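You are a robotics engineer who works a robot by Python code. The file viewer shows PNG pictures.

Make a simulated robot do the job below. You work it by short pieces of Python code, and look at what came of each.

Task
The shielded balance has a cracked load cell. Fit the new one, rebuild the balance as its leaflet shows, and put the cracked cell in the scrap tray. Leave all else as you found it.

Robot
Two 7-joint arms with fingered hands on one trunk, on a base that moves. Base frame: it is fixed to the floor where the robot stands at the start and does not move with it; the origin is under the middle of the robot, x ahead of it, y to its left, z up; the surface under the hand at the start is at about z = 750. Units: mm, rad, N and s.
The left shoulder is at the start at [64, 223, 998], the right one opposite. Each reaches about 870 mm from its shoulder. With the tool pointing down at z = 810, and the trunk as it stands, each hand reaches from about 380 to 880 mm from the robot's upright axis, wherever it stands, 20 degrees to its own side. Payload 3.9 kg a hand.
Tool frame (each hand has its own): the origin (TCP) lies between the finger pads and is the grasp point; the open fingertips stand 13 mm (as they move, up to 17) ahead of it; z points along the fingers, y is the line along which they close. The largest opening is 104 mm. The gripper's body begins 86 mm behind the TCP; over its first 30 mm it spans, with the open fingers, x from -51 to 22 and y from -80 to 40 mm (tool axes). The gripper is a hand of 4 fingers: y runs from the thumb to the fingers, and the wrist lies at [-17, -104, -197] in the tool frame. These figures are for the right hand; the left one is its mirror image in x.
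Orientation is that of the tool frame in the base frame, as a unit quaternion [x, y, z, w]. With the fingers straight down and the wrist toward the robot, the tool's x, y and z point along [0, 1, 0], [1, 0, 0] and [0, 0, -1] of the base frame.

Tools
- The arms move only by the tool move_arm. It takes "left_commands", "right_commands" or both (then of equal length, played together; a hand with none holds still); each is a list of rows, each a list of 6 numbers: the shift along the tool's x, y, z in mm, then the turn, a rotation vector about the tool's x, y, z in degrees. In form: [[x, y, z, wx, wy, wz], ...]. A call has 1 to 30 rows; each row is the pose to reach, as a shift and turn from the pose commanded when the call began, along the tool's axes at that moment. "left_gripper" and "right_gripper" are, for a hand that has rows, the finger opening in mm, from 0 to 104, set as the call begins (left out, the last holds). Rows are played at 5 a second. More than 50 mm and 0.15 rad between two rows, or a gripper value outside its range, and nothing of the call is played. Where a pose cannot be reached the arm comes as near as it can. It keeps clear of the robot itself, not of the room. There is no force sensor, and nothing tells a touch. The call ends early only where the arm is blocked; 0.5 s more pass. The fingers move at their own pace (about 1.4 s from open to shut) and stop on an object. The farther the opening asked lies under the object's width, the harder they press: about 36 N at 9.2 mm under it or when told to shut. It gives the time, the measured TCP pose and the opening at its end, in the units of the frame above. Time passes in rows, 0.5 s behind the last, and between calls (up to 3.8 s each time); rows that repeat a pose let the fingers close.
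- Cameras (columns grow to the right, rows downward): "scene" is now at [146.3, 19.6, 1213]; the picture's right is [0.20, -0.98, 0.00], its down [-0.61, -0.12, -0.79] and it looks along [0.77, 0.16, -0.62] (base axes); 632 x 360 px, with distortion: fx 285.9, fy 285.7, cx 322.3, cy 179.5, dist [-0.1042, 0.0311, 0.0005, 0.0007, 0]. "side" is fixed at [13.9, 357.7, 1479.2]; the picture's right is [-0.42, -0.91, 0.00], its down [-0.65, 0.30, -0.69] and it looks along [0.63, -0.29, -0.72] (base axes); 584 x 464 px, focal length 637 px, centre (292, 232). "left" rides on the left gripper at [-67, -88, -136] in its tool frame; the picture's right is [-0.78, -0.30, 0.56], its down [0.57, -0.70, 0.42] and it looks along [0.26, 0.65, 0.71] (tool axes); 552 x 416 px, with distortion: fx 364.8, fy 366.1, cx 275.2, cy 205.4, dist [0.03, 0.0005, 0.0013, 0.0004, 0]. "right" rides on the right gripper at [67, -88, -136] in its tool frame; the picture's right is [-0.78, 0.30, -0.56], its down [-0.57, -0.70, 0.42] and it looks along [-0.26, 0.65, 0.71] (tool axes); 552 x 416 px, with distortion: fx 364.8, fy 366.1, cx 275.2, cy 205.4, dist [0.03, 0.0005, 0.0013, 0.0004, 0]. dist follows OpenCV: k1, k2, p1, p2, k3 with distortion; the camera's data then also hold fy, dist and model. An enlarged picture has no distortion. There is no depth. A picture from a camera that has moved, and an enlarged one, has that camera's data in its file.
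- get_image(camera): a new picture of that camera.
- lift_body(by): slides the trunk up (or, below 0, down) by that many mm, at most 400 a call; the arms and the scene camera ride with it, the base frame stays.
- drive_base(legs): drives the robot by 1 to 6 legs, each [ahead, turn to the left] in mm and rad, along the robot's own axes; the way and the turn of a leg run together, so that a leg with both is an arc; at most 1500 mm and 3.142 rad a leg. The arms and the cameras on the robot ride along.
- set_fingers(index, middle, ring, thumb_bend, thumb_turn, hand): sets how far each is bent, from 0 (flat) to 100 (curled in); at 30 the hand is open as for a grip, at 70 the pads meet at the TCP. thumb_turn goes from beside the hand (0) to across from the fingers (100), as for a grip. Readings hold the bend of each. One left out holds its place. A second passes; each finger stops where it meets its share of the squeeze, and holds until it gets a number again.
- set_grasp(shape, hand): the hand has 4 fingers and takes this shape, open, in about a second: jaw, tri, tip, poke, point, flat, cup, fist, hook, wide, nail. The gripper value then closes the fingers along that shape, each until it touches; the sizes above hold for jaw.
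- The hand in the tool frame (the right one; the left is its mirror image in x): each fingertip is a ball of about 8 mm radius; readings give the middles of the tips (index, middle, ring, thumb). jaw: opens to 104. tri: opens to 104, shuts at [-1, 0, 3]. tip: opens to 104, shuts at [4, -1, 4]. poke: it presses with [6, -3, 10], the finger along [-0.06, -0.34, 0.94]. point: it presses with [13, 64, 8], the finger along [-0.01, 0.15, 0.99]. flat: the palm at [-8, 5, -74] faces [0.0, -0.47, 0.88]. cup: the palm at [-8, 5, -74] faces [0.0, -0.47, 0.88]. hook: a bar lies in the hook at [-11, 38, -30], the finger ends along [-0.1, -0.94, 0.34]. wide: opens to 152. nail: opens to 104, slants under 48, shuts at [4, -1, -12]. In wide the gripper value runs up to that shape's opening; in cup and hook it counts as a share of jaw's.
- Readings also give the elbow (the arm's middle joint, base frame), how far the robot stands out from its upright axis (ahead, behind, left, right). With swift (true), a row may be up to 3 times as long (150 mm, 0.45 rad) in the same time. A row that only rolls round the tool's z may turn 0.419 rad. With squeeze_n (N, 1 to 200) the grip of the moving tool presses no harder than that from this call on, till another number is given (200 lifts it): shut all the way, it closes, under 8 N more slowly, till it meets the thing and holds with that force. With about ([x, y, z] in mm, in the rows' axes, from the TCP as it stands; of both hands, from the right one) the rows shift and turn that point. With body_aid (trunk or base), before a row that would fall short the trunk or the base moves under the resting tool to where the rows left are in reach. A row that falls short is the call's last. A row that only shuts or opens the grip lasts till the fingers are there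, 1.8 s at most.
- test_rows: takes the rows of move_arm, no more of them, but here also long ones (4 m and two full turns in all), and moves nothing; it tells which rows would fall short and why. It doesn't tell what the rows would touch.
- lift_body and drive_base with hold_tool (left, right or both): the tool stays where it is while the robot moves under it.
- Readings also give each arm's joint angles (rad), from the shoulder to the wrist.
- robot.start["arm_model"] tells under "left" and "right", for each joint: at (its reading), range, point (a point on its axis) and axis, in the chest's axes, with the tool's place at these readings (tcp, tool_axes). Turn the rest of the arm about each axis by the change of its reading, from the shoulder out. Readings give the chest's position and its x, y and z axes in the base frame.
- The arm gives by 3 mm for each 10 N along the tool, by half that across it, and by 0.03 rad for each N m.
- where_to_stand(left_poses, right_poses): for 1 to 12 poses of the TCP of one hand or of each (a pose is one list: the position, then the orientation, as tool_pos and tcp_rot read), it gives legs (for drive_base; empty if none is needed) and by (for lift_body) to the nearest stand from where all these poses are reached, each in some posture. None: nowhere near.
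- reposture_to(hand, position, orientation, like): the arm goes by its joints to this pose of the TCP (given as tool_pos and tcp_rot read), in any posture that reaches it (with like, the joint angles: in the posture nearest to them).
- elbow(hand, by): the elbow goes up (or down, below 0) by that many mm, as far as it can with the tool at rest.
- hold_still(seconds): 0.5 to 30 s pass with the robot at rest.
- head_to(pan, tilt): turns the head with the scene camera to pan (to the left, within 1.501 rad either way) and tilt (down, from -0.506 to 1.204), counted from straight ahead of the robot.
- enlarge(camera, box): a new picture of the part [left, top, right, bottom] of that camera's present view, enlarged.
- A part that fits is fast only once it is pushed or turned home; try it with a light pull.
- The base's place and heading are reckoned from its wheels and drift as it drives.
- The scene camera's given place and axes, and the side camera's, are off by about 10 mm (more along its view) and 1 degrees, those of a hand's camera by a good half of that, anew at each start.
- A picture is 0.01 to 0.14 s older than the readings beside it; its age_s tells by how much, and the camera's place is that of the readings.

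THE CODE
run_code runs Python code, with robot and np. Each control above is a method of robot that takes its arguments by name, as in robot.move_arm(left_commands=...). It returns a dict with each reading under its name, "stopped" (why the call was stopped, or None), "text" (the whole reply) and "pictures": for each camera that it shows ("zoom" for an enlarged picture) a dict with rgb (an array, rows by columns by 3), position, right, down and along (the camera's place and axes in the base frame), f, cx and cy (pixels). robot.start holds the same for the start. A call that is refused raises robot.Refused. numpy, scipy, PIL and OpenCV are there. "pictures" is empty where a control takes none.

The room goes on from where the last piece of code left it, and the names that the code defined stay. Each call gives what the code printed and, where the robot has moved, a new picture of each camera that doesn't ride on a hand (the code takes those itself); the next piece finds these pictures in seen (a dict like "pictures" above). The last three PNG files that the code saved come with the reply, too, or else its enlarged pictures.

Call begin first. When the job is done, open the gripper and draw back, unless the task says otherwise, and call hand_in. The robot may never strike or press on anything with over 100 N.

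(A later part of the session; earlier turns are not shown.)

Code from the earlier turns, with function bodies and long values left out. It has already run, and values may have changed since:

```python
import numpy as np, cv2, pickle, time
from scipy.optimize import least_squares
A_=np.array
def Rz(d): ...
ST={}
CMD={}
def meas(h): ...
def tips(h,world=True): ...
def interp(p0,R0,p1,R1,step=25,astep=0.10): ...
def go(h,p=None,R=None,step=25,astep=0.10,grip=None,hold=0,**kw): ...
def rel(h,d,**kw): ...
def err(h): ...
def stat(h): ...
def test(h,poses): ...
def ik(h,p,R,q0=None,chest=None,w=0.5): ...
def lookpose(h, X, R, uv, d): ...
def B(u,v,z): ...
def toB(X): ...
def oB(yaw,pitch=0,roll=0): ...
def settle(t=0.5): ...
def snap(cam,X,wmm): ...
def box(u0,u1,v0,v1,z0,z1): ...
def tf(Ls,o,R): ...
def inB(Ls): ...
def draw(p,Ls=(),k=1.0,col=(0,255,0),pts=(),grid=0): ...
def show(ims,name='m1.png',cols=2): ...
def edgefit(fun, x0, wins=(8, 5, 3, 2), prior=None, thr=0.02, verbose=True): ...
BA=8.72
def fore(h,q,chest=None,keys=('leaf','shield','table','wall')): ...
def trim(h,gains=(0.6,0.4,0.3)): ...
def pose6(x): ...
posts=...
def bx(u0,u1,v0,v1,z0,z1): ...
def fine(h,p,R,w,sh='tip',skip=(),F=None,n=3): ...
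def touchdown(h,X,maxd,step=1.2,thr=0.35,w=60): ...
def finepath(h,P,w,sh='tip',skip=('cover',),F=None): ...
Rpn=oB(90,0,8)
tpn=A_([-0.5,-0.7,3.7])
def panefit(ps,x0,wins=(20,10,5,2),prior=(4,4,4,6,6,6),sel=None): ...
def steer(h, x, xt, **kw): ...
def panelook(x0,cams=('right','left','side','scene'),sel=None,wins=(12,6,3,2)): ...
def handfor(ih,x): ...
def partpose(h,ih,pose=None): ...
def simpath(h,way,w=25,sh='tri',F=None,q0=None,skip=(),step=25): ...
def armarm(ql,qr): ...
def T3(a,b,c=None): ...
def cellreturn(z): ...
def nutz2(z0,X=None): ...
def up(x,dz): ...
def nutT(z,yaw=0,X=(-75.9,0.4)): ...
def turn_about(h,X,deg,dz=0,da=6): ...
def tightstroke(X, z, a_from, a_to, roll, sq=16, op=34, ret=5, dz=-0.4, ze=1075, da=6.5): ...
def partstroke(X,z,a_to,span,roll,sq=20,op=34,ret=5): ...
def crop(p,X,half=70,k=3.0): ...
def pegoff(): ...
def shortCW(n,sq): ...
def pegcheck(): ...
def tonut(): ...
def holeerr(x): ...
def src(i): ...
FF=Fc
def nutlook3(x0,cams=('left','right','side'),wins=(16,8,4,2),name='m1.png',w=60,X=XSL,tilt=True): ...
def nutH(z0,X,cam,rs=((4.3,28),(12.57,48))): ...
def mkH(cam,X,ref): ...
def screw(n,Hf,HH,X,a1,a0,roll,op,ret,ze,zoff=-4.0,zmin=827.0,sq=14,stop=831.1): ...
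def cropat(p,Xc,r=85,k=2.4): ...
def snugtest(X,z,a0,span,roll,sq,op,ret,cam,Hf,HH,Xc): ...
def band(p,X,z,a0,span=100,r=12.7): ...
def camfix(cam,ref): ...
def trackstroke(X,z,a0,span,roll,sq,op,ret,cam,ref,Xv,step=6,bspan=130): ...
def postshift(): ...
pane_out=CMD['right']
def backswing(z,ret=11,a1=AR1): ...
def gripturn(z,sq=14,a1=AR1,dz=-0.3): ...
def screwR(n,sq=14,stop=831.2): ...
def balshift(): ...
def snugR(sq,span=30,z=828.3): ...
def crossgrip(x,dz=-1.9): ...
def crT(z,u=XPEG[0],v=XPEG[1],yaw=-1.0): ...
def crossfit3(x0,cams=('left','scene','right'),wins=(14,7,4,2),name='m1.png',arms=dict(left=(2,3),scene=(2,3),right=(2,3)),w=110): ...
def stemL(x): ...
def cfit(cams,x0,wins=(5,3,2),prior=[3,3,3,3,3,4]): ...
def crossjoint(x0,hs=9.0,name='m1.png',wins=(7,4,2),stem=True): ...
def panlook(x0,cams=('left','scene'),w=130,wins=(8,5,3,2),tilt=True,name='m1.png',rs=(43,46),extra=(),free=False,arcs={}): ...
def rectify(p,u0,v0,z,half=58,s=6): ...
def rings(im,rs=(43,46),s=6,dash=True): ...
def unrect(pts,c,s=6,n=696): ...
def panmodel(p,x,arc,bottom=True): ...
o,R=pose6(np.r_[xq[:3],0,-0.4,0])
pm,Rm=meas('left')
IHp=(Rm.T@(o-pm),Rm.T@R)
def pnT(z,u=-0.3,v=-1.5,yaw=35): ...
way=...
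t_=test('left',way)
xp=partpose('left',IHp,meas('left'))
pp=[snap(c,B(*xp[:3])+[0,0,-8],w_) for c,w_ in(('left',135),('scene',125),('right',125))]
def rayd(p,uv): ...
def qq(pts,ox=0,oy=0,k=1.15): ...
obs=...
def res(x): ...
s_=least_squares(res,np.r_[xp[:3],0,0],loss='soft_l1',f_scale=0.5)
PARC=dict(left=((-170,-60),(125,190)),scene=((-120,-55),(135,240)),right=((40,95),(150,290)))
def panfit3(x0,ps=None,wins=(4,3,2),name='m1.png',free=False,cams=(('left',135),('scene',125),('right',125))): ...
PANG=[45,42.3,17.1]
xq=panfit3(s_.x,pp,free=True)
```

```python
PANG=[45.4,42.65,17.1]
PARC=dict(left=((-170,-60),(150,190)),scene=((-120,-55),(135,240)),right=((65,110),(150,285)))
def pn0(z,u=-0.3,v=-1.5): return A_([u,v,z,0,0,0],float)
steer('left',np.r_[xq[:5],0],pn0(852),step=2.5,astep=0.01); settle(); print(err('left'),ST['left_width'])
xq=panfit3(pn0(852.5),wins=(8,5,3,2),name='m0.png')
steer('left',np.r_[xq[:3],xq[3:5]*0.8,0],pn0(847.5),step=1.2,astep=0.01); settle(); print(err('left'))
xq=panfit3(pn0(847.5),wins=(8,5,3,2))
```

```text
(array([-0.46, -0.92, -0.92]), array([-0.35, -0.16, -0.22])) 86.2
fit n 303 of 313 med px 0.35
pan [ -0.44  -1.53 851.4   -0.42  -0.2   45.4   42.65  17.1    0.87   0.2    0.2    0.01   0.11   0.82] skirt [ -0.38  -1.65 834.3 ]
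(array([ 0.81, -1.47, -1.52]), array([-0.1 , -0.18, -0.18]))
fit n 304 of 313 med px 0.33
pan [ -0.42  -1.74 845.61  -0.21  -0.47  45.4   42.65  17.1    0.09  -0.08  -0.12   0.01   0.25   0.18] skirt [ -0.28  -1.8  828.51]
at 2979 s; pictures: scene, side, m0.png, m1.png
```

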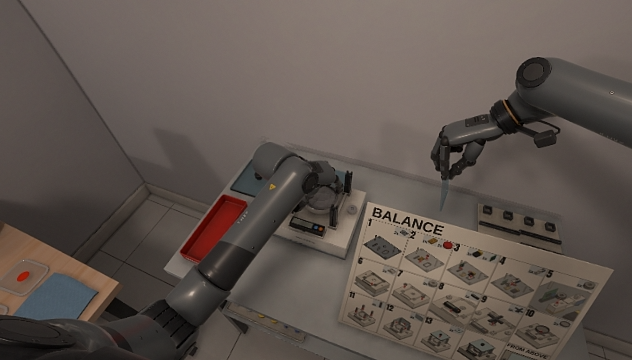

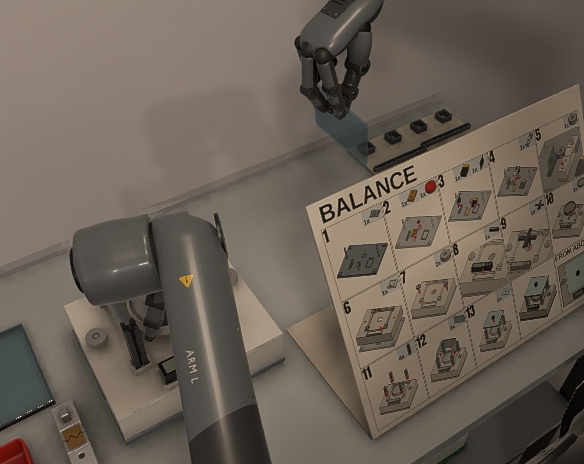

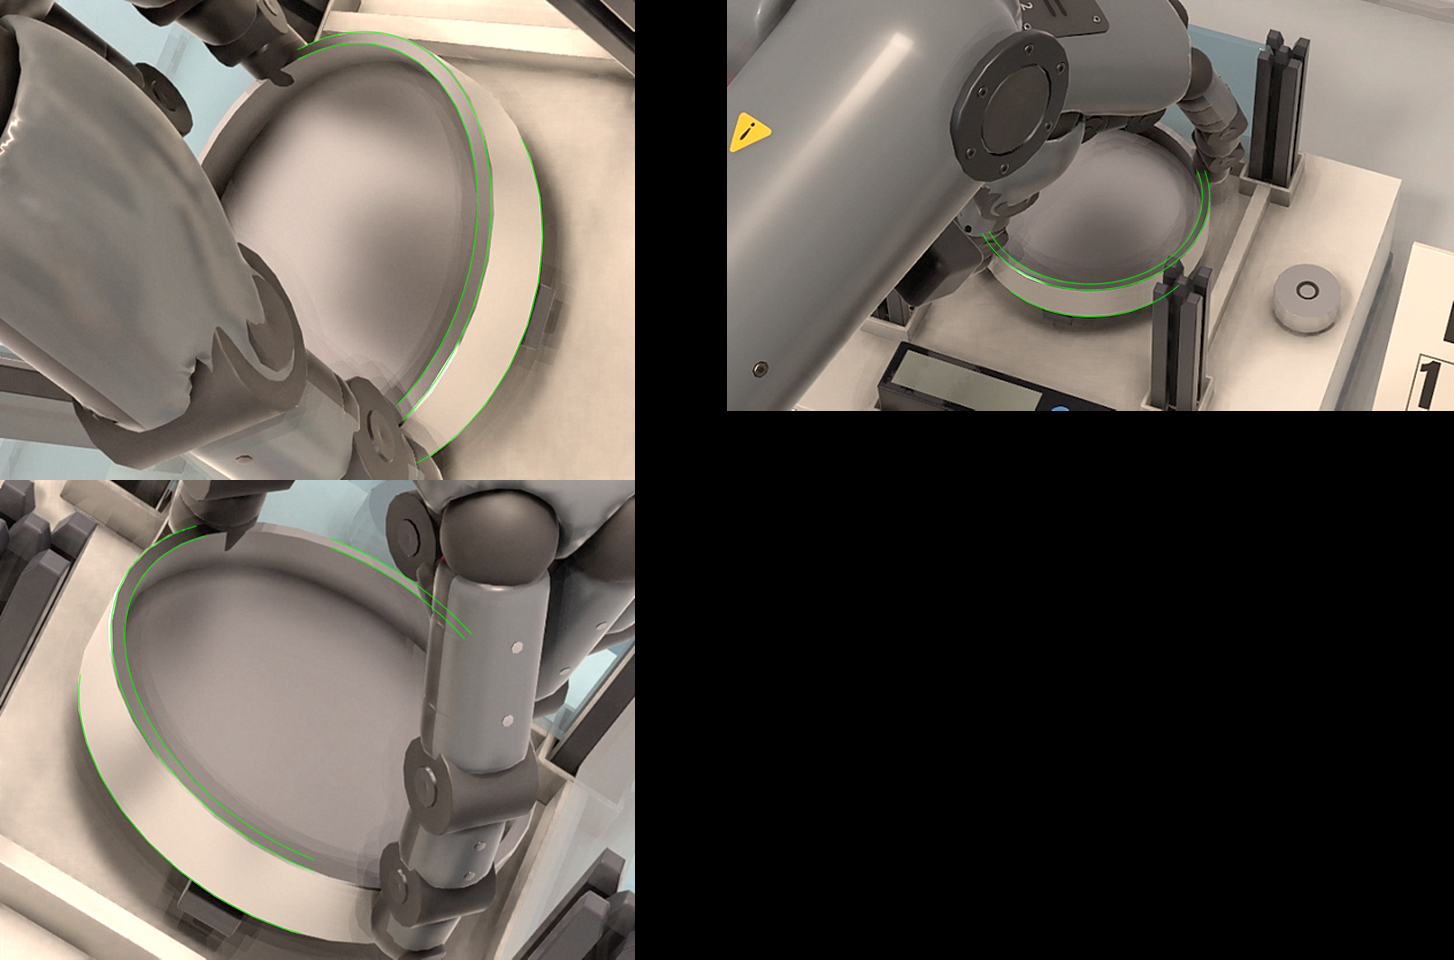

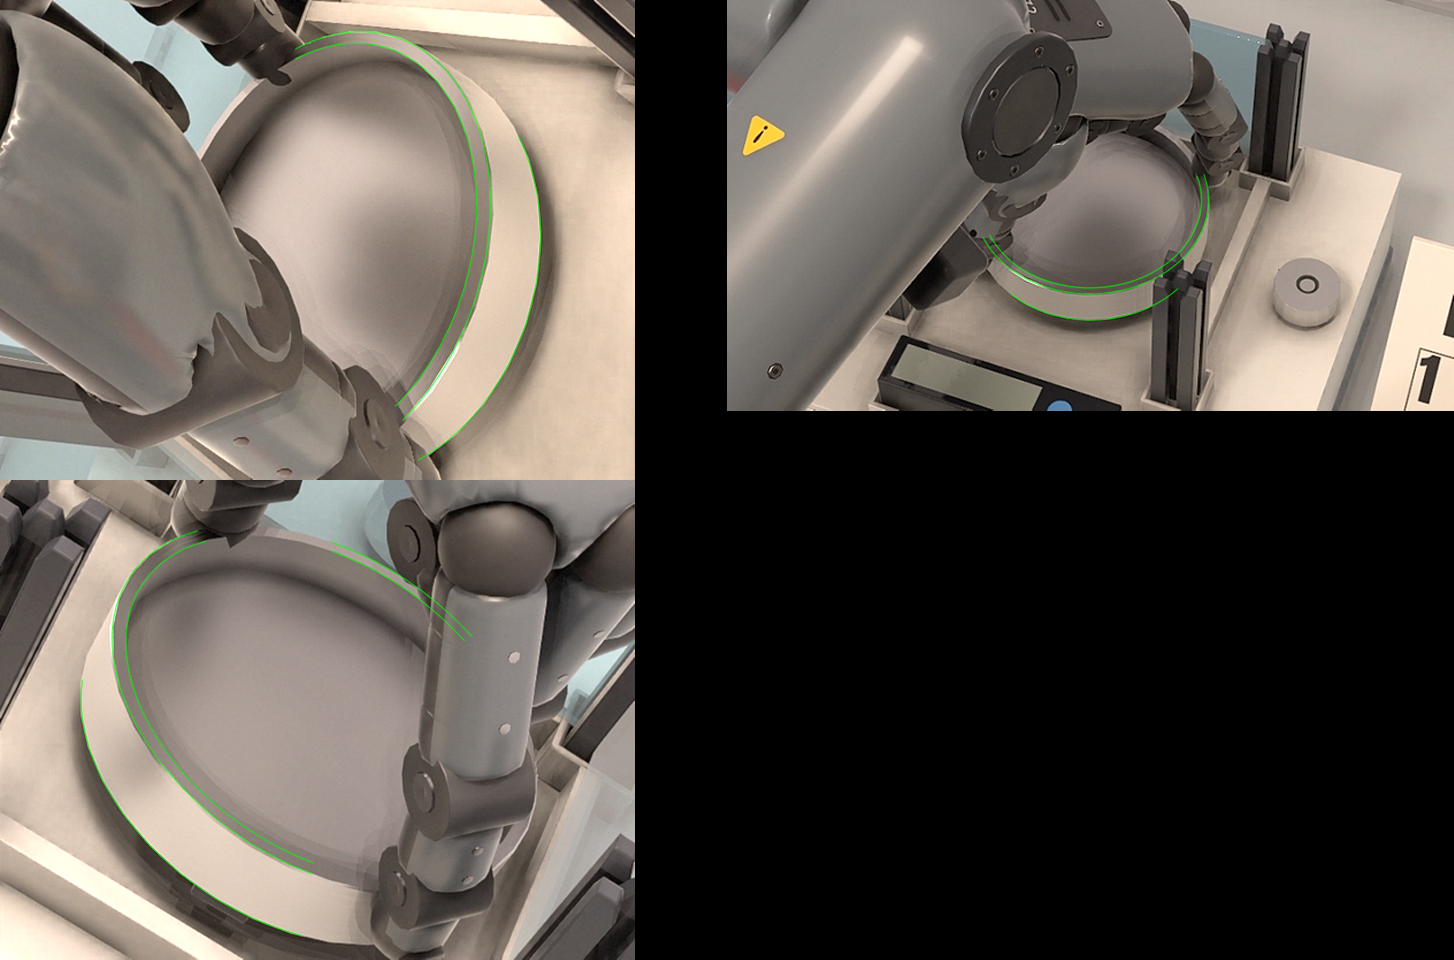

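```python
rel('left',Rz(BA)@[0,0.3,0]+[0,0,-4],step=1.0); settle(); print(err('left'))
xq=panfit3(pn0(842),wins=(8,5,3,2),name='m0.png')
if xq[2]<843 and np.hypot(xq[3],xq[4])<2:
    rel('left',[0,0,-(xq[2]-838.6)-0.5],step=1.0); settle(); print(err('left'),np.round([toB(t) for t in tips('left')[[0,3]]],1))
    xq=panfit3(pn0(839),wins=(8,5,3,2))
```

```text
(array([ 0.05, -1.37, -0.12]), array([-0.1 , -0.18, -0.18]))
fit n 301 of 313 med px 0.32
pan [ -1.41  -1.38 842.69  -0.5   -0.57  45.4   42.65  17.1    0.09  -0.13  -0.1   -0.03   0.59   0.76] skirt [ -1.24  -1.53 825.59]
(array([-0.25, -1.67,  0.56]), array([-0.1 , -0.18, -0.18])) [[ 32.5 -39.  834.9]
 [-39.1  32.3 833.7]]
fit n 302 of 313 med px 0.32
pan [ -1.49  -1.5  840.02   0.22  -0.22  45.4   42.65  17.1    0.27  -0.07  -0.16  -0.04   0.37   0.19] skirt [ -1.43  -1.44 822.92]
at 2982 s; pictures: scene, side, m0.png, m1.png
```

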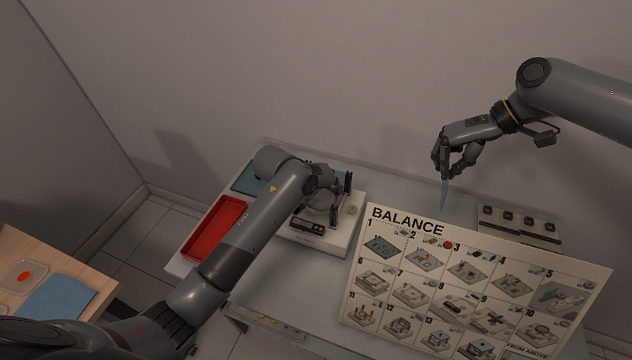

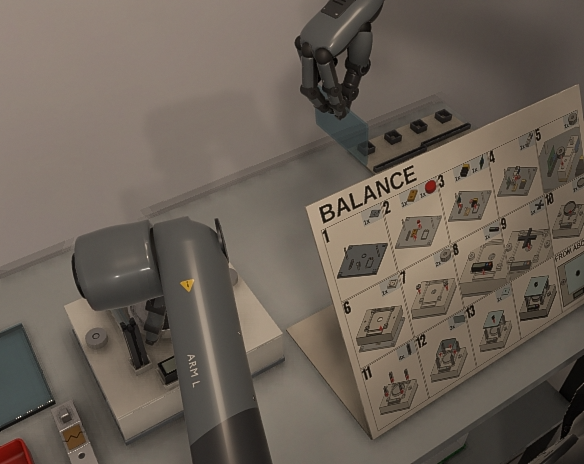

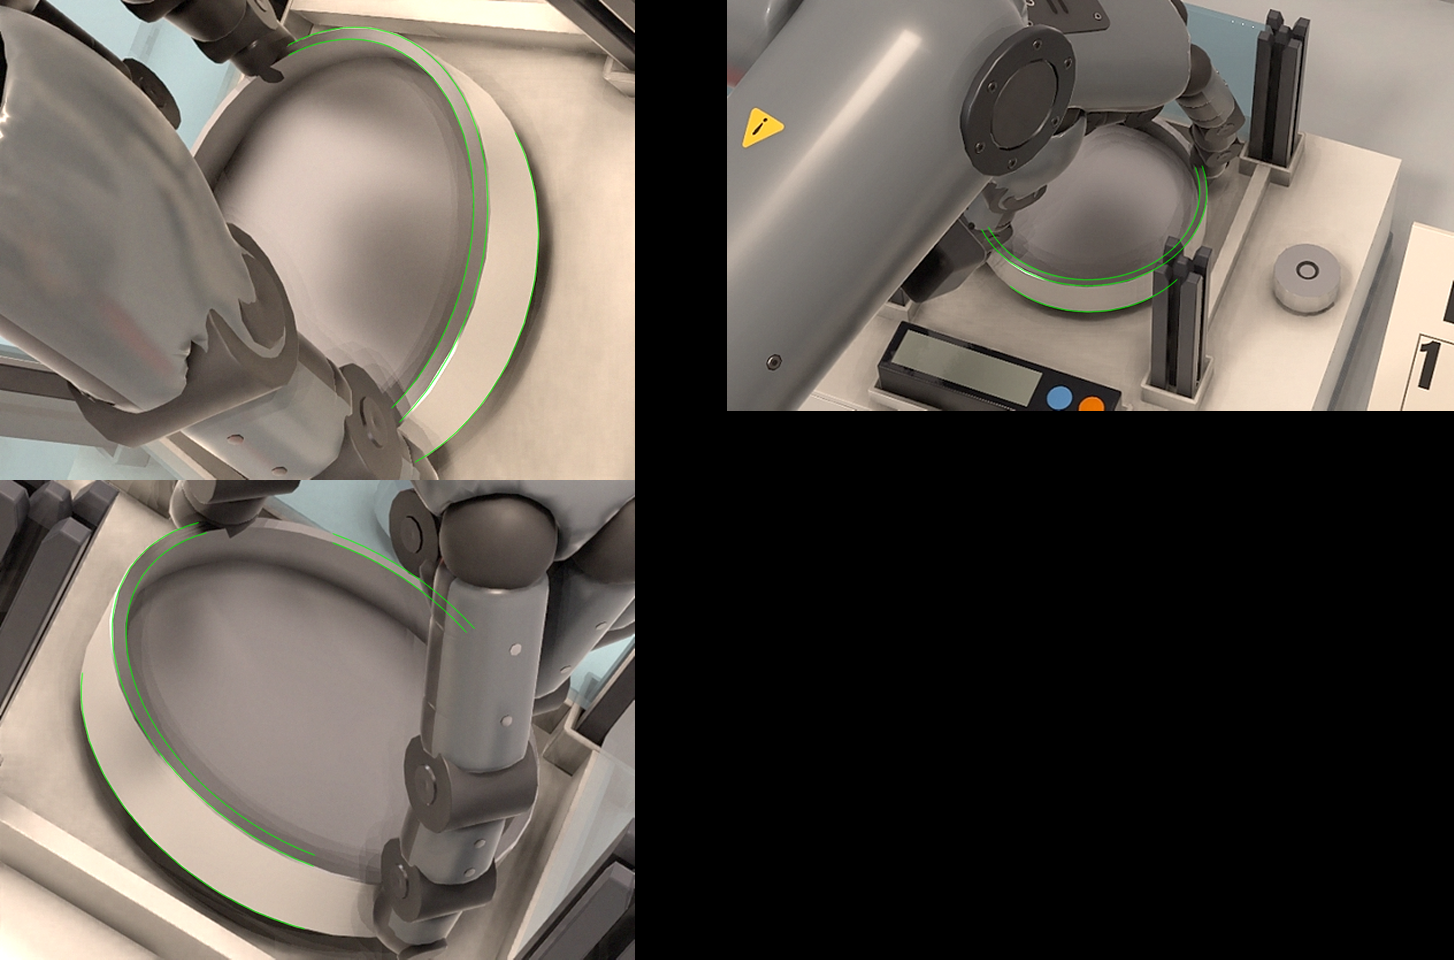

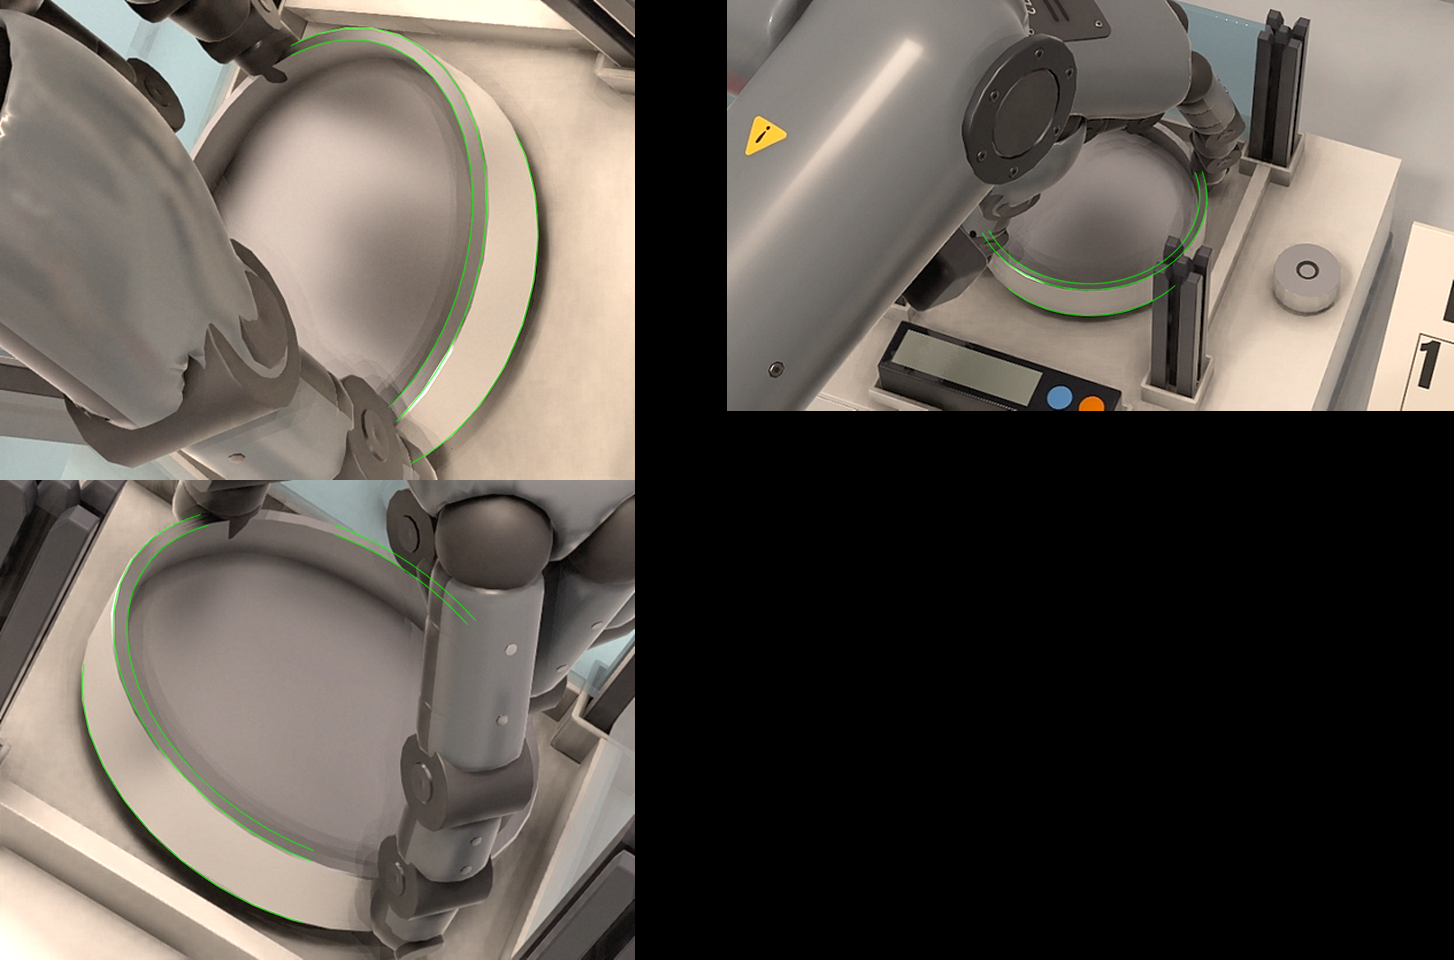

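```python
rel('left',Rz(BA)@[1.0,0.5,0],step=1.0); settle()
go('left',grip=99,hold=4); settle(); stat('left'); print(np.round([toB(t) for t in tips('left')[[0,3]]],1))
print(finepath('left',interp(*CMD['left'],CMD['left'][0]+[0,0,80],CMD['left'][1],5),99,'tip',skip=('crossS',),F=FF))
rel('left',[0,0,22],step=4); settle()
xq=panfit3(pn0(839.5),wins=(8,5,3,2))
```

```text
left pos [532.8, 295.9, 838.1] err [-0.36 -3.21 -0.64] [-0.1  -0.18 -0.18] w 91.5 bend [33.0, 93.0, 95.0, 36.0, 98.0] elb [81.1, 322.0, 971.1] q [0.208, 0.278, -0.302, 1.752, 0.461, -1.15, -0.442]
[[ 40.5 -46.6 834.5]
 [-41.   34.5 832.5]]
(3.1, 'post1-1')
fit n 319 of 313 med px 0.32
pan [ -0.82  -0.71 840.54   0.08  -0.26  45.4   42.65  17.1    0.73   0.04   0.08  -0.     0.32   0.71] skirt [ -0.74  -0.68 823.44]
at 2991 s; pictures: scene, side, m1.png
```

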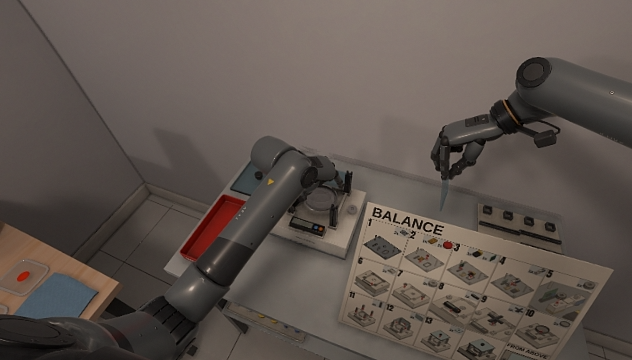

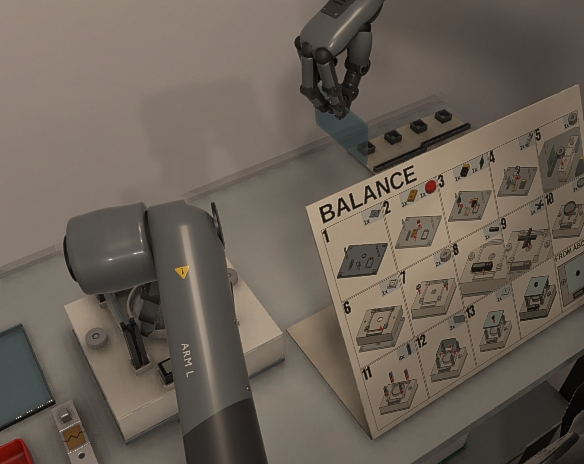

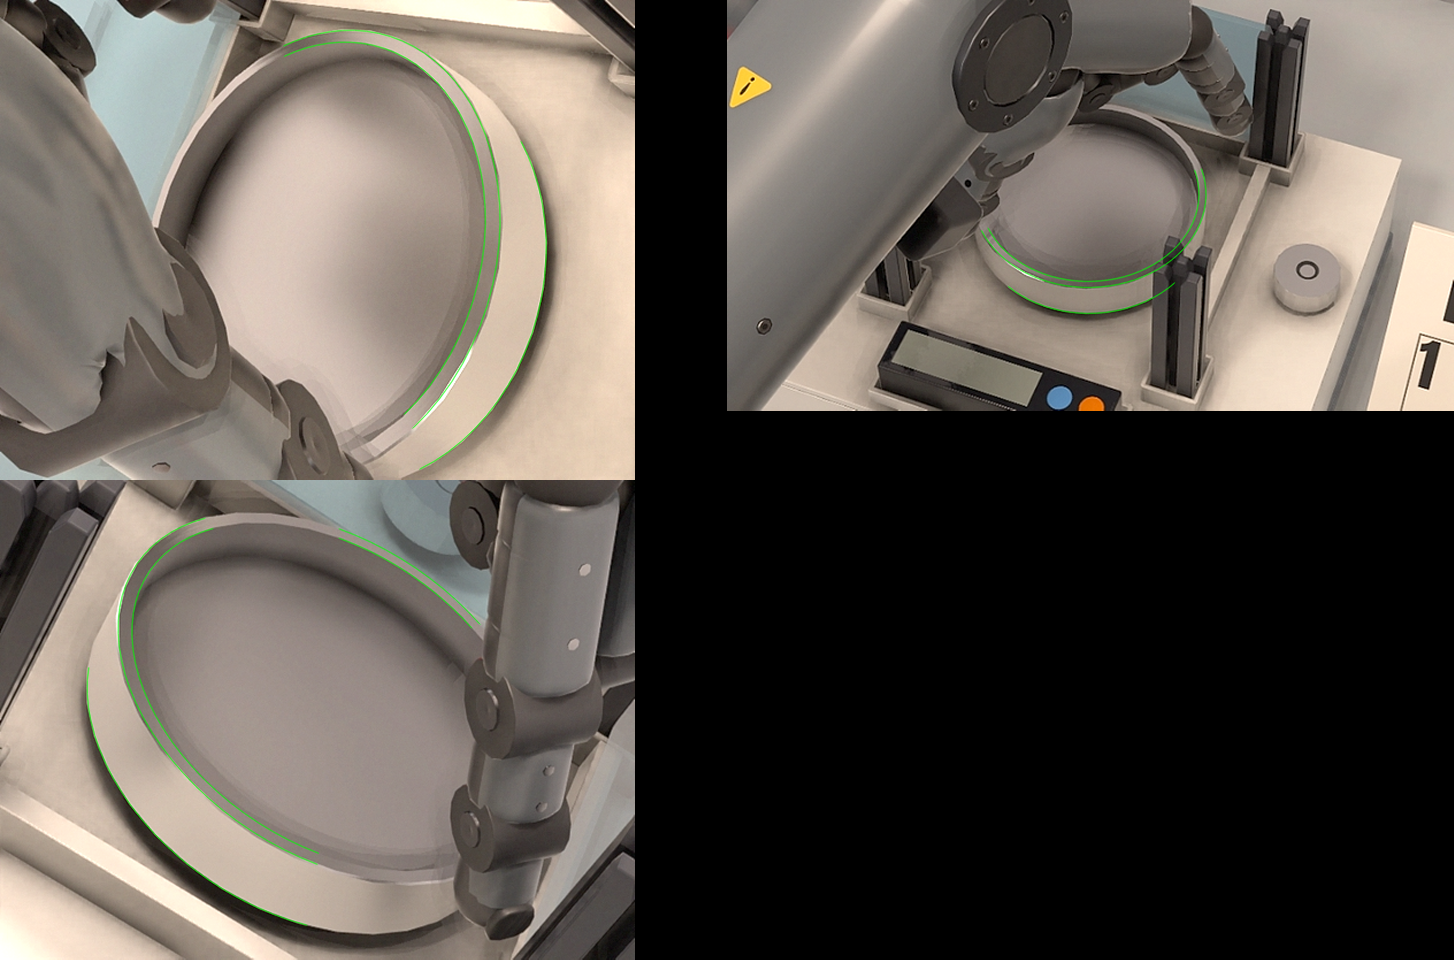

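```python
rel('left',[0,0,8],step=4); go('left',grip=70,hold=3); rel('left',[0,0,85],step=12)
FF.pop('crossS'); FF['panS']=bx(-46,46,-47,45,816,841)
R=oB(-75,12); pv=lookpose('left',B(0,-58,910),R,(400,200),330)
way=[(pv+Rz(BA)@[0,20,0],R)]; simpath('left',way,w=70,sh='tip',F=FF); t_=test('left',way); assert t_.startswith('every')
go('left',*way[0],step=15,grip=30); settle(); stat('left')
wayR=[(pane_out[0]+[0,0,40],Rpn),(pane_out[0]+[0,0,16],Rpn)]; simpath('right',wayR,w=22,sh='tri',F=FF)
qR,_=ik('right',*wayR[1],A_(ST['right_joint angles'])); print(armarm(A_(ST['left_joint angles']),qR))
pr3=snap('right',CMD['right'][0]+[0,0,-30],170)
pm,Rm=meas('right'); c0=toB(pm+Rm@tpn)+[0,0,-25]
x,M_=panefit([pr3],np.r_[c0+[0,-3,1],-6,1,-4],wins=(24,12,6,3,2)); print(x[:3]-c0)
show([draw(pr3,[l for q_,l in M_],1.1),draw(snap('side',B(*x[:3]),170),tf(box(-54,54,-1.5,1.5,-35,35),*pose6(x)),1.1)],cols=2)
```

```text
[  38.   90. 1033.] e 0.0 lim 0.2 fore (177, 'shield') hand (60.6, 'paneL') [ 0.76  0.51  0.1   1.33  1.32 -1.81 -1.04] [-305.  152. 1087.]
left pos [553.9, 390.0, 1032.4] err [ 0.48 -2.81 -0.97] [-0.32 -0.    0.06] w 29.3 bend [59.0, 93.0, 95.0, 59.0, 100.0] elb [201.7, 401.7, 1086.2] q [0.752, 0.525, 0.073, 1.333, 1.346, -1.785, -1.03]
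[   1.  -57. 1012.] e 0.0 lim 0.69 fore (137, 'wall') hand (98.2, 'leaf') [ 1.52  0.57 -1.38  1.35  2.05 -0.94 -0.51] [-164. -439. 1262.]
[  1. -57. 988.] e 0.0 lim 0.83 fore (145, 'leaf') hand (87.7, 'post1-1') [ 1.48  0.55 -1.4   1.33  2.04 -0.91 -0.53] [-164. -437. 1251.]
238
fit n 74 of 68 med px 0.09
pane [  26.43 -278.52  982.28   -4.59   -1.68    2.82]
[ 0.64 -2.18  1.62]
at 3001 s; pictures: scene, side, m1.png
```

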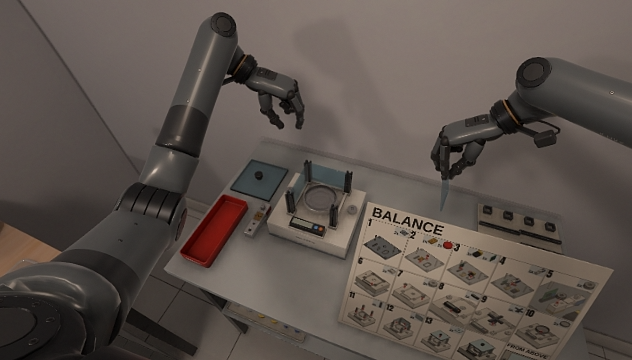

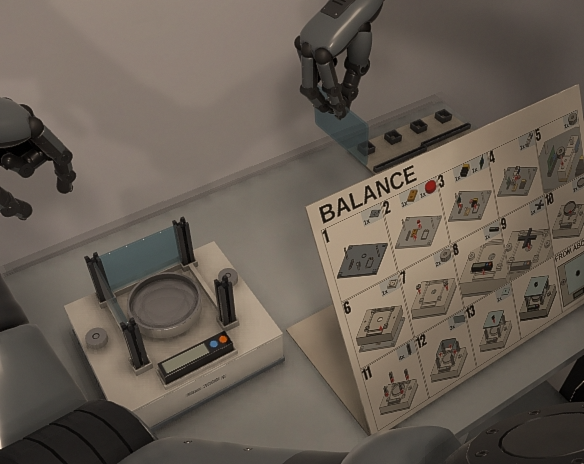

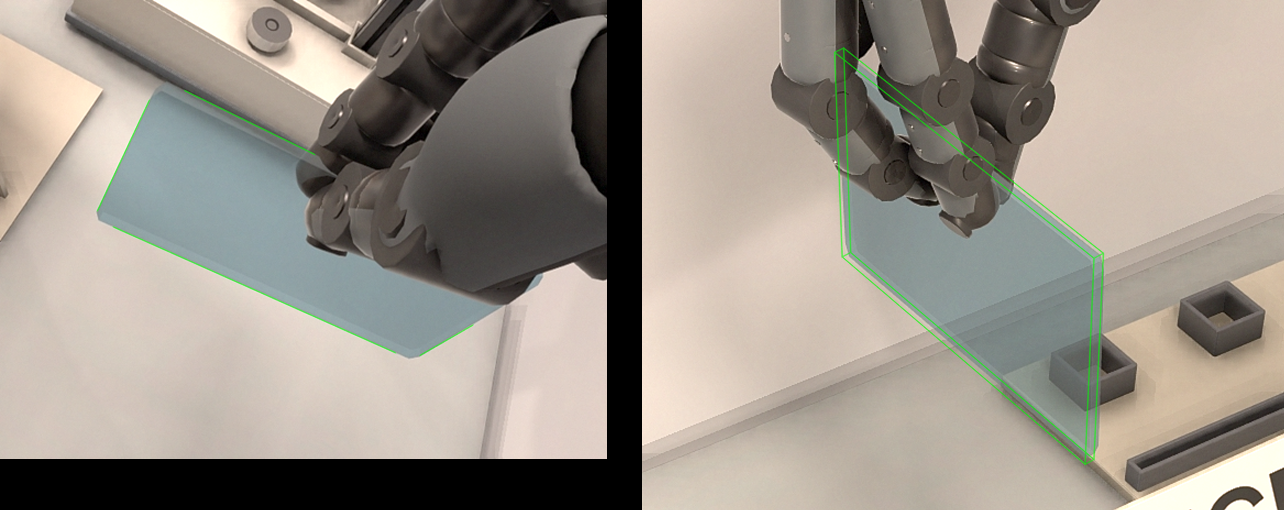

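```python
o,R=pose6(x); pm,Rm=meas('right'); IHw=(Rm.T@(o-pm),Rm.T@R)
def wT(z,u=0,v=-58): return A_([u,v,z,0,0,0],float)
go('right',grip=0,squeeze_n=20)
wayR=[handfor(IHw,wT(985)),handfor(IHw,wT(945))]
simpath('right',wayR+[handfor(IHw,wT(859))],w=22,sh='tri',F=FF); t_=test('right',wayR); assert t_.startswith('every')
go('right',*wayR[0],step=15,astep=0.04); go('right',*wayR[1],step=8); trim('right',(0.5,0.3)); stat('right')
x=panelook(wT(945))
```

```text
[   0.  -57. 1012.] e 0.0 lim 0.68 fore (137, 'wall') hand (98.7, 'leaf') [ 1.48  0.61 -1.36  1.38  2.09 -0.87 -0.51] [-166. -454. 1255.]
[  0. -57. 972.] e 0.0 lim 0.79 fore (132, 'leaf') hand (74.7, 'post1-1') [ 1.42  0.58 -1.38  1.35  2.07 -0.83 -0.56] [-166. -449. 1235.]
[  0. -57. 886.] e 0.0 lim 0.81 fore (80, 'leaf') hand (13.5, 'post1-1') [ 1.3   0.46 -1.41  1.2   2.04 -0.78 -0.68] [-172. -430. 1188.]
right pos [538.4, 239.4, 971.2] err [-0.05 -1.76 -1.07] [-0.03 -0.07  0.22] w 0.0 bend [70.0, 71.0, 100.0, 70.0, 100.0] elb [430.7, -175.2, 1230.8] q [1.414, 0.579, -1.358, 1.356, 2.04, -0.852, -0.541]
fit n 187 of 204 med px 0.39
pane [ -0.38 -58.91 943.7   -0.19   0.3   -0.29]
at 3009 s; pictures: scene, side, m1.png
```

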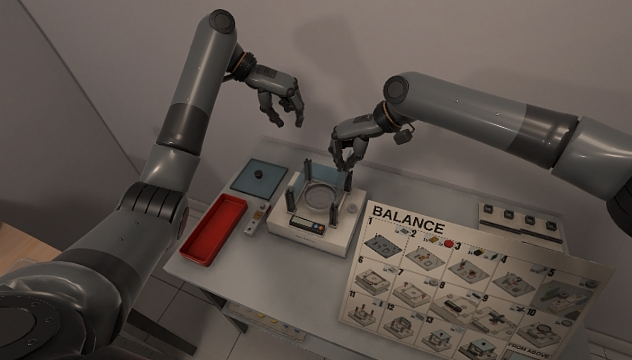

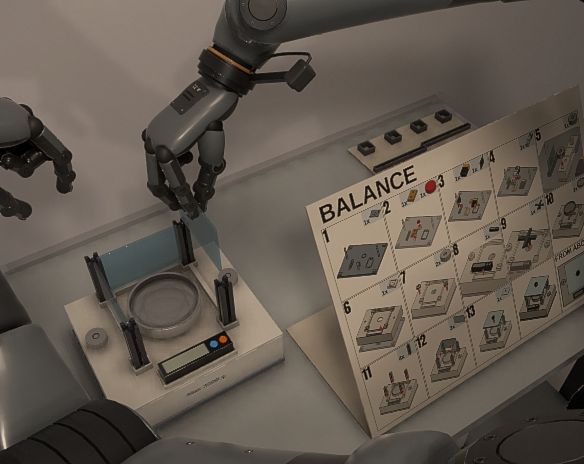

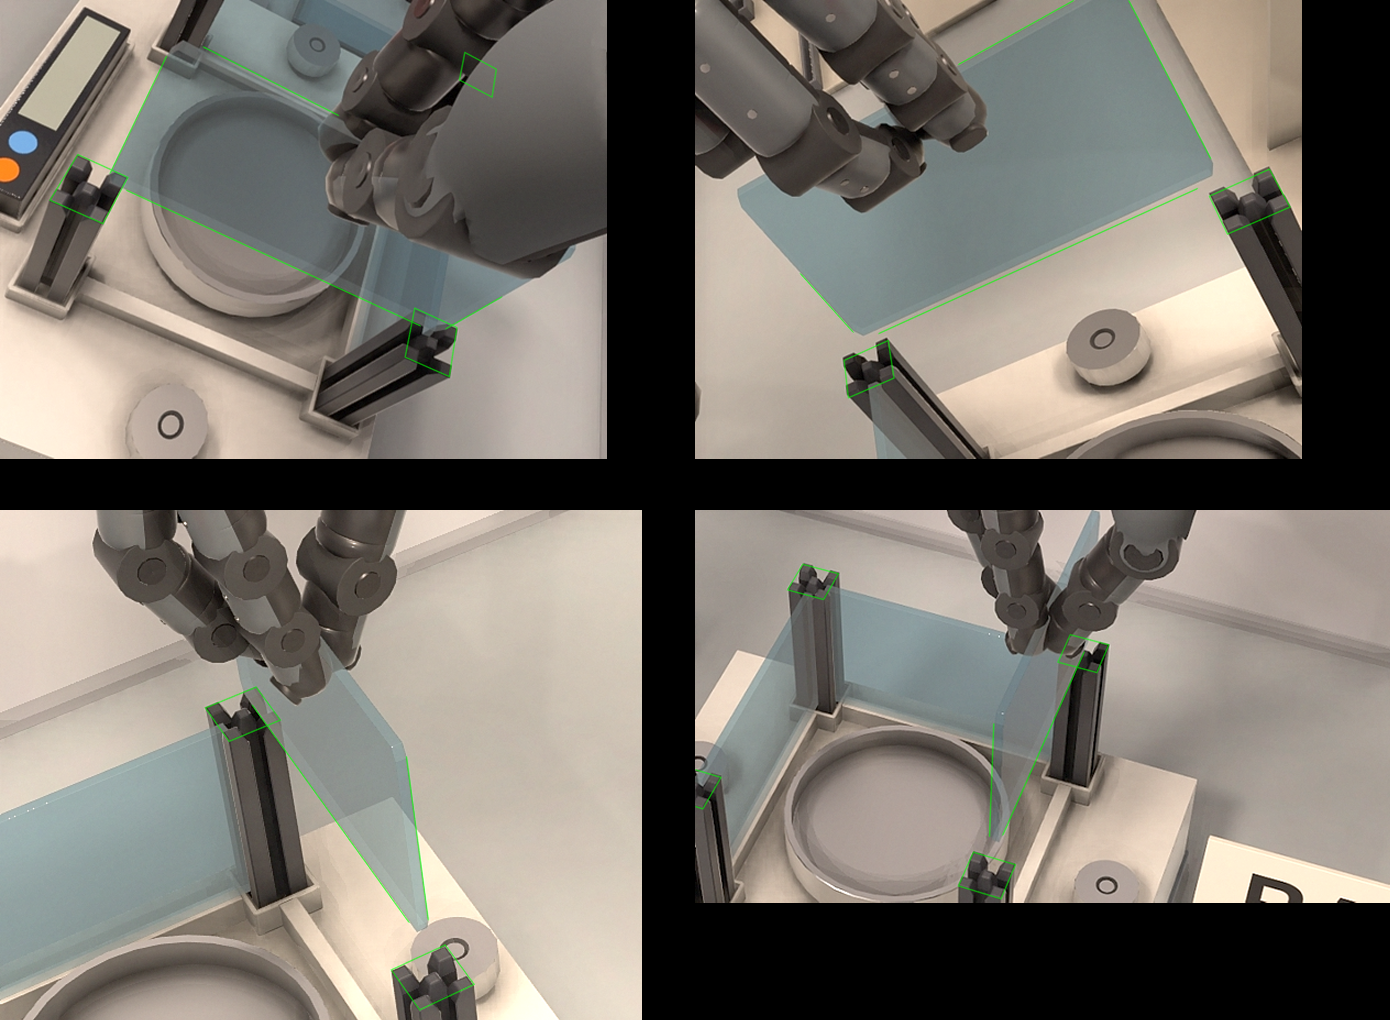

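```python
steer('right',x,wT(934),step=2.5); settle(); print(err('right'))
x=panelook(wT(934),wins=(8,4,2))
```

```text
(array([-0.84, -0.6 , -0.57]), array([-0.26,  0.19, -0.07]))
fit n 185 of 204 med px 0.31
pane [ -0.76 -57.64 935.07  -0.48   0.16  -0.2 ]
at 3010 s; pictures: scene, side, m1.png
```

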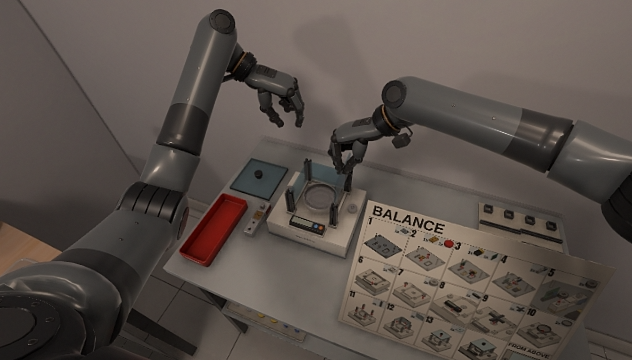

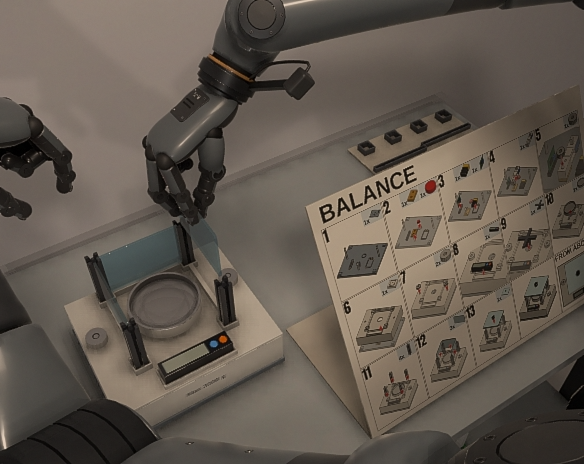

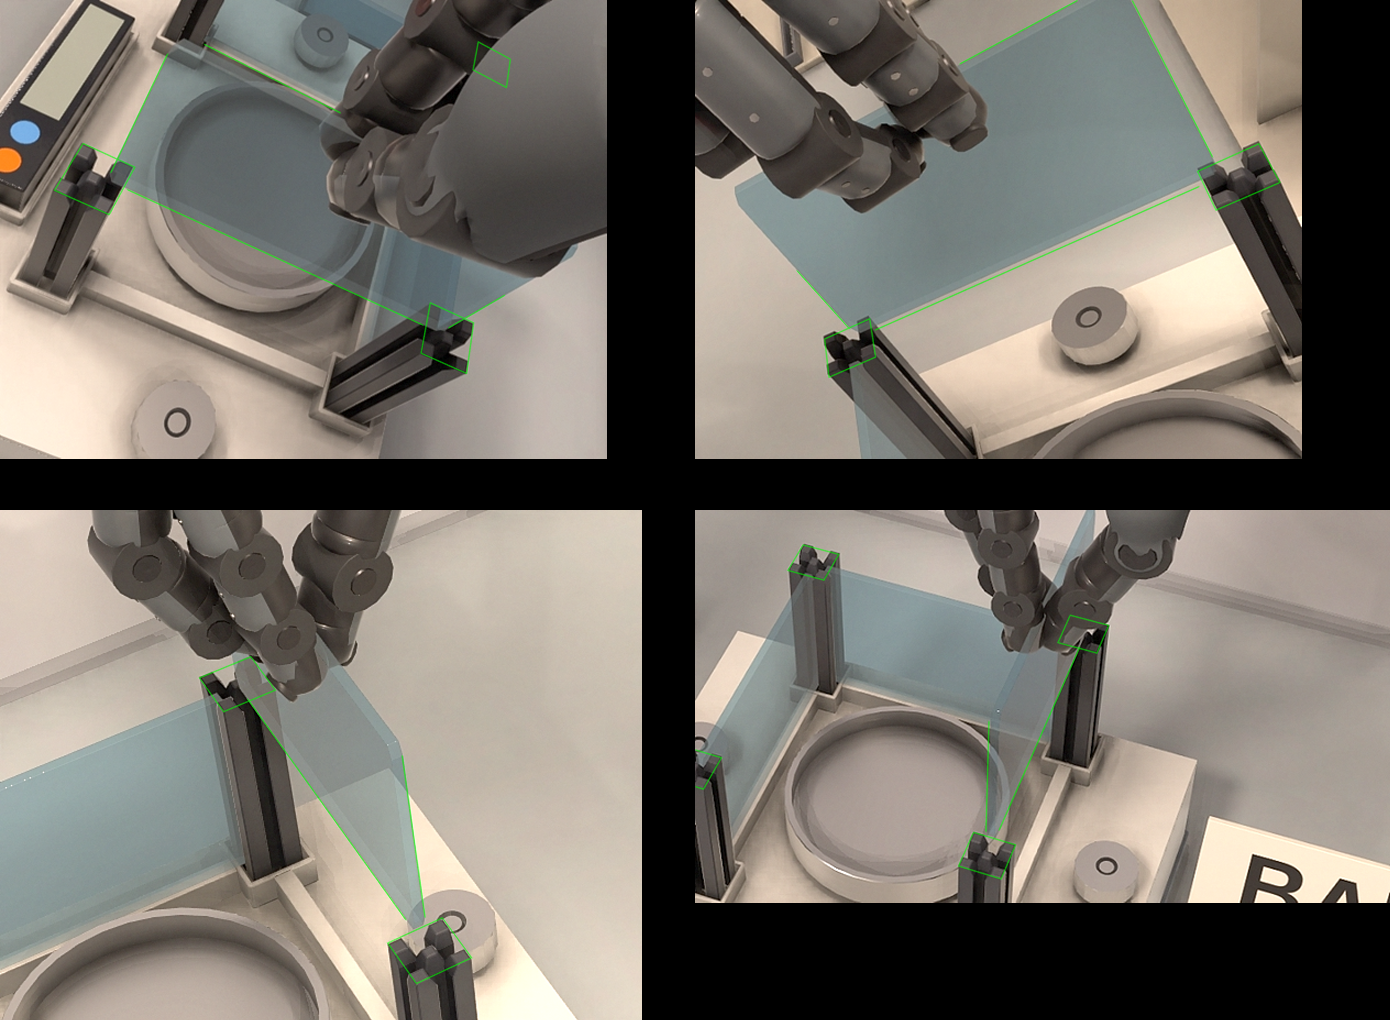

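```python
rel('right',Rz(BA)@[0.5,-0.1,0]+[0,0,-2],step=1.5); rel('right',[0,0,-12],step=2); settle(); print(err('right'))
x=panelook(wT(921),wins=(8,4,2))
```

```text
(array([ 0.65, -1.27,  0.73]), array([-0.26,  0.19, -0.07]))
fit n 188 of 204 med px 0.42
pane [  0.55 -58.75 921.12  -0.15   0.4   -0.44]
at 3013 s; pictures: scene, side, m1.png
```

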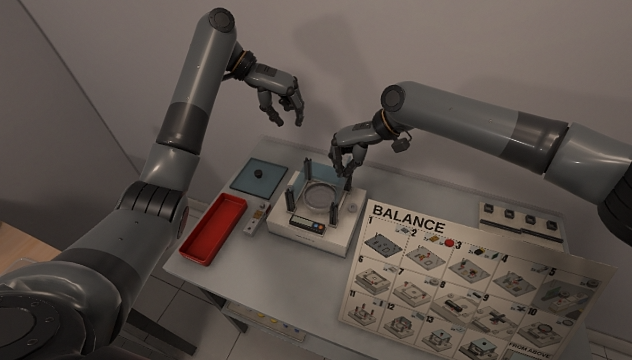

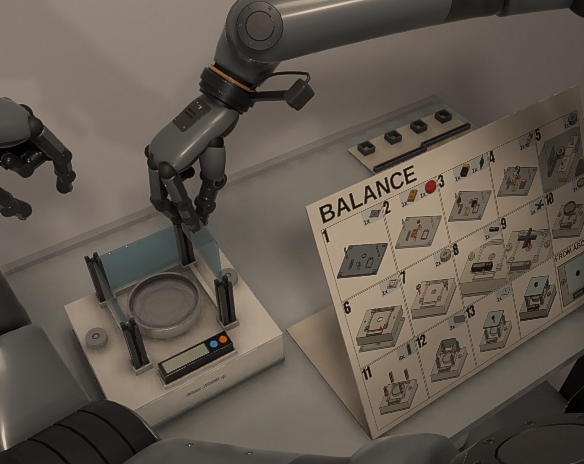

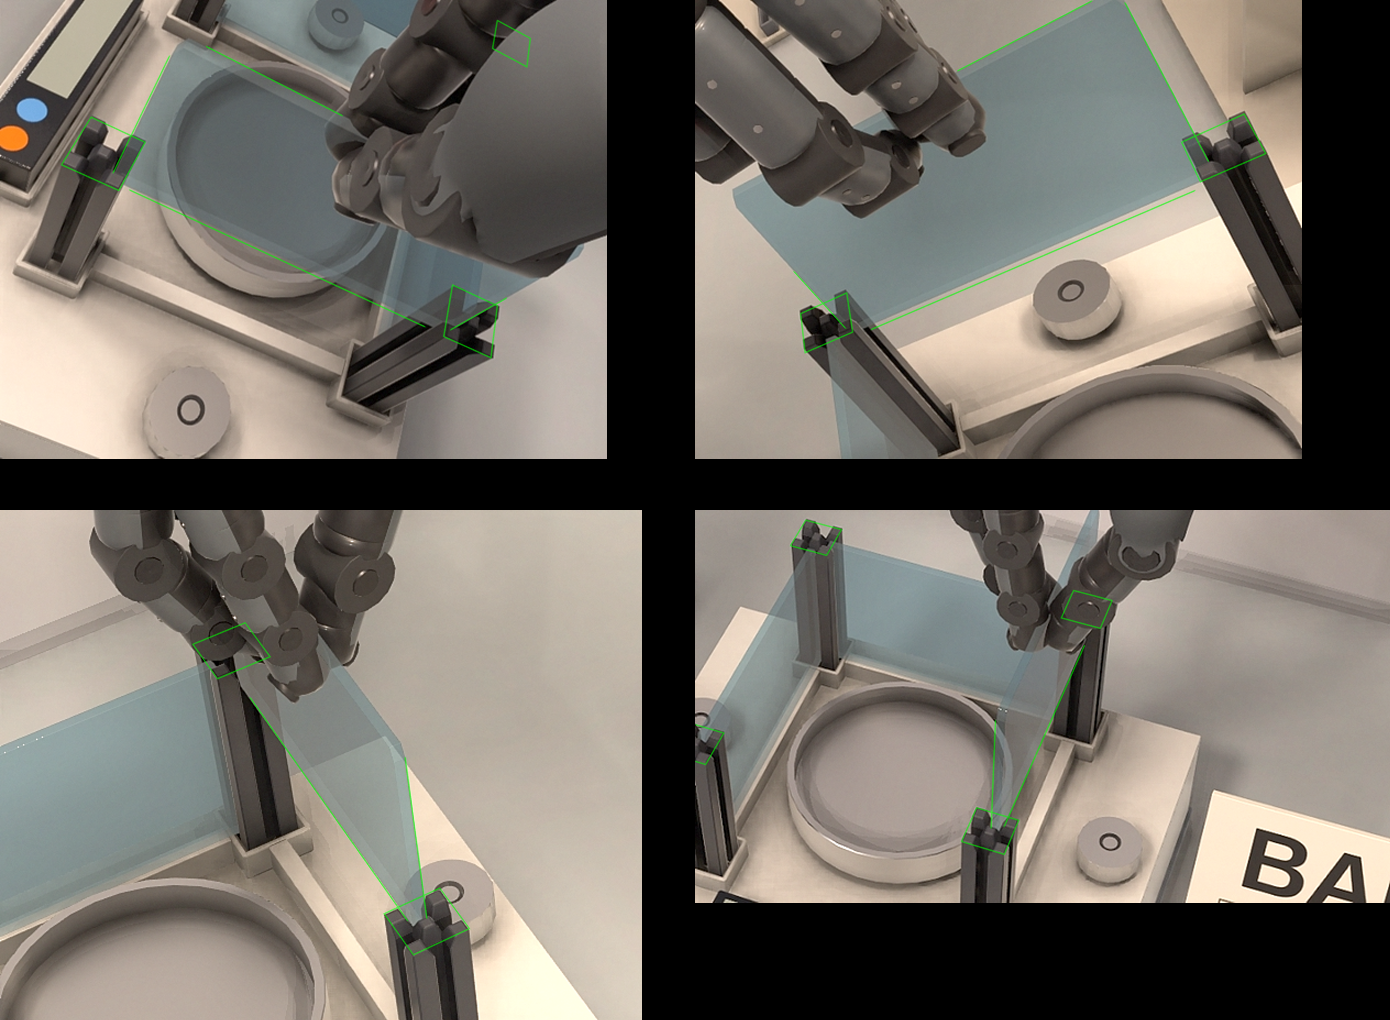

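```python
q_,e=ik('right',CMD['right'][0]+[0,0,-62],CMD['right'][1],A_(ST['right_joint angles'])); print(fore('right',q_),fine('right',CMD['right'][0]+[0,0,-62],CMD['right'][1],22,'tri',F=FF))
assert fore('right',q_)[0]>25
rel('right',Rz(BA)@[-0.3,0.6,0]+[0,0,-30],step=4); settle(); print(err('right'),fore('right',ST['right_joint angles']))
assert abs(err('right')[0][2])<2.5
rel('right',[0,0,-28],step=4); settle(); print(err('right'),fore('right',ST['right_joint angles']))
hit=touchdown('right',B(-50,-58,893),7.4,step=1.5,thr=0.4,w=60)
go('right',grip=26); settle(); rel('right',[0,0,60],step=8); settle()
ps=[snap(c,B(0,-58,860),170) for c in('right','left','side','scene')]
show([draw(p,inB(posts[:16]+box(-54,54,-59.5,-56.5,824,894)),1.1) for p in ps])
```

```text
(78, 'leaf') [(13.9, 'post1-1'), (16.9, 'paneB'), (29.0, 'leaf')]
(array([-1.47, -1.22, -0.07]), array([-0.26,  0.19, -0.07])) (102, 'leaf')
(array([-0.27,  0.28,  0.53]), array([-0.26,  0.19, -0.07])) (82, 'leaf')
1.5 [539.1, 242.6, 890.0] [ 0.1  -0.35] 0.97
3.0 [538.6, 241.4, 888.7] [ 0.23 -0.53] 0.91
at 3025 s; pictures: scene, side, m1.png
```

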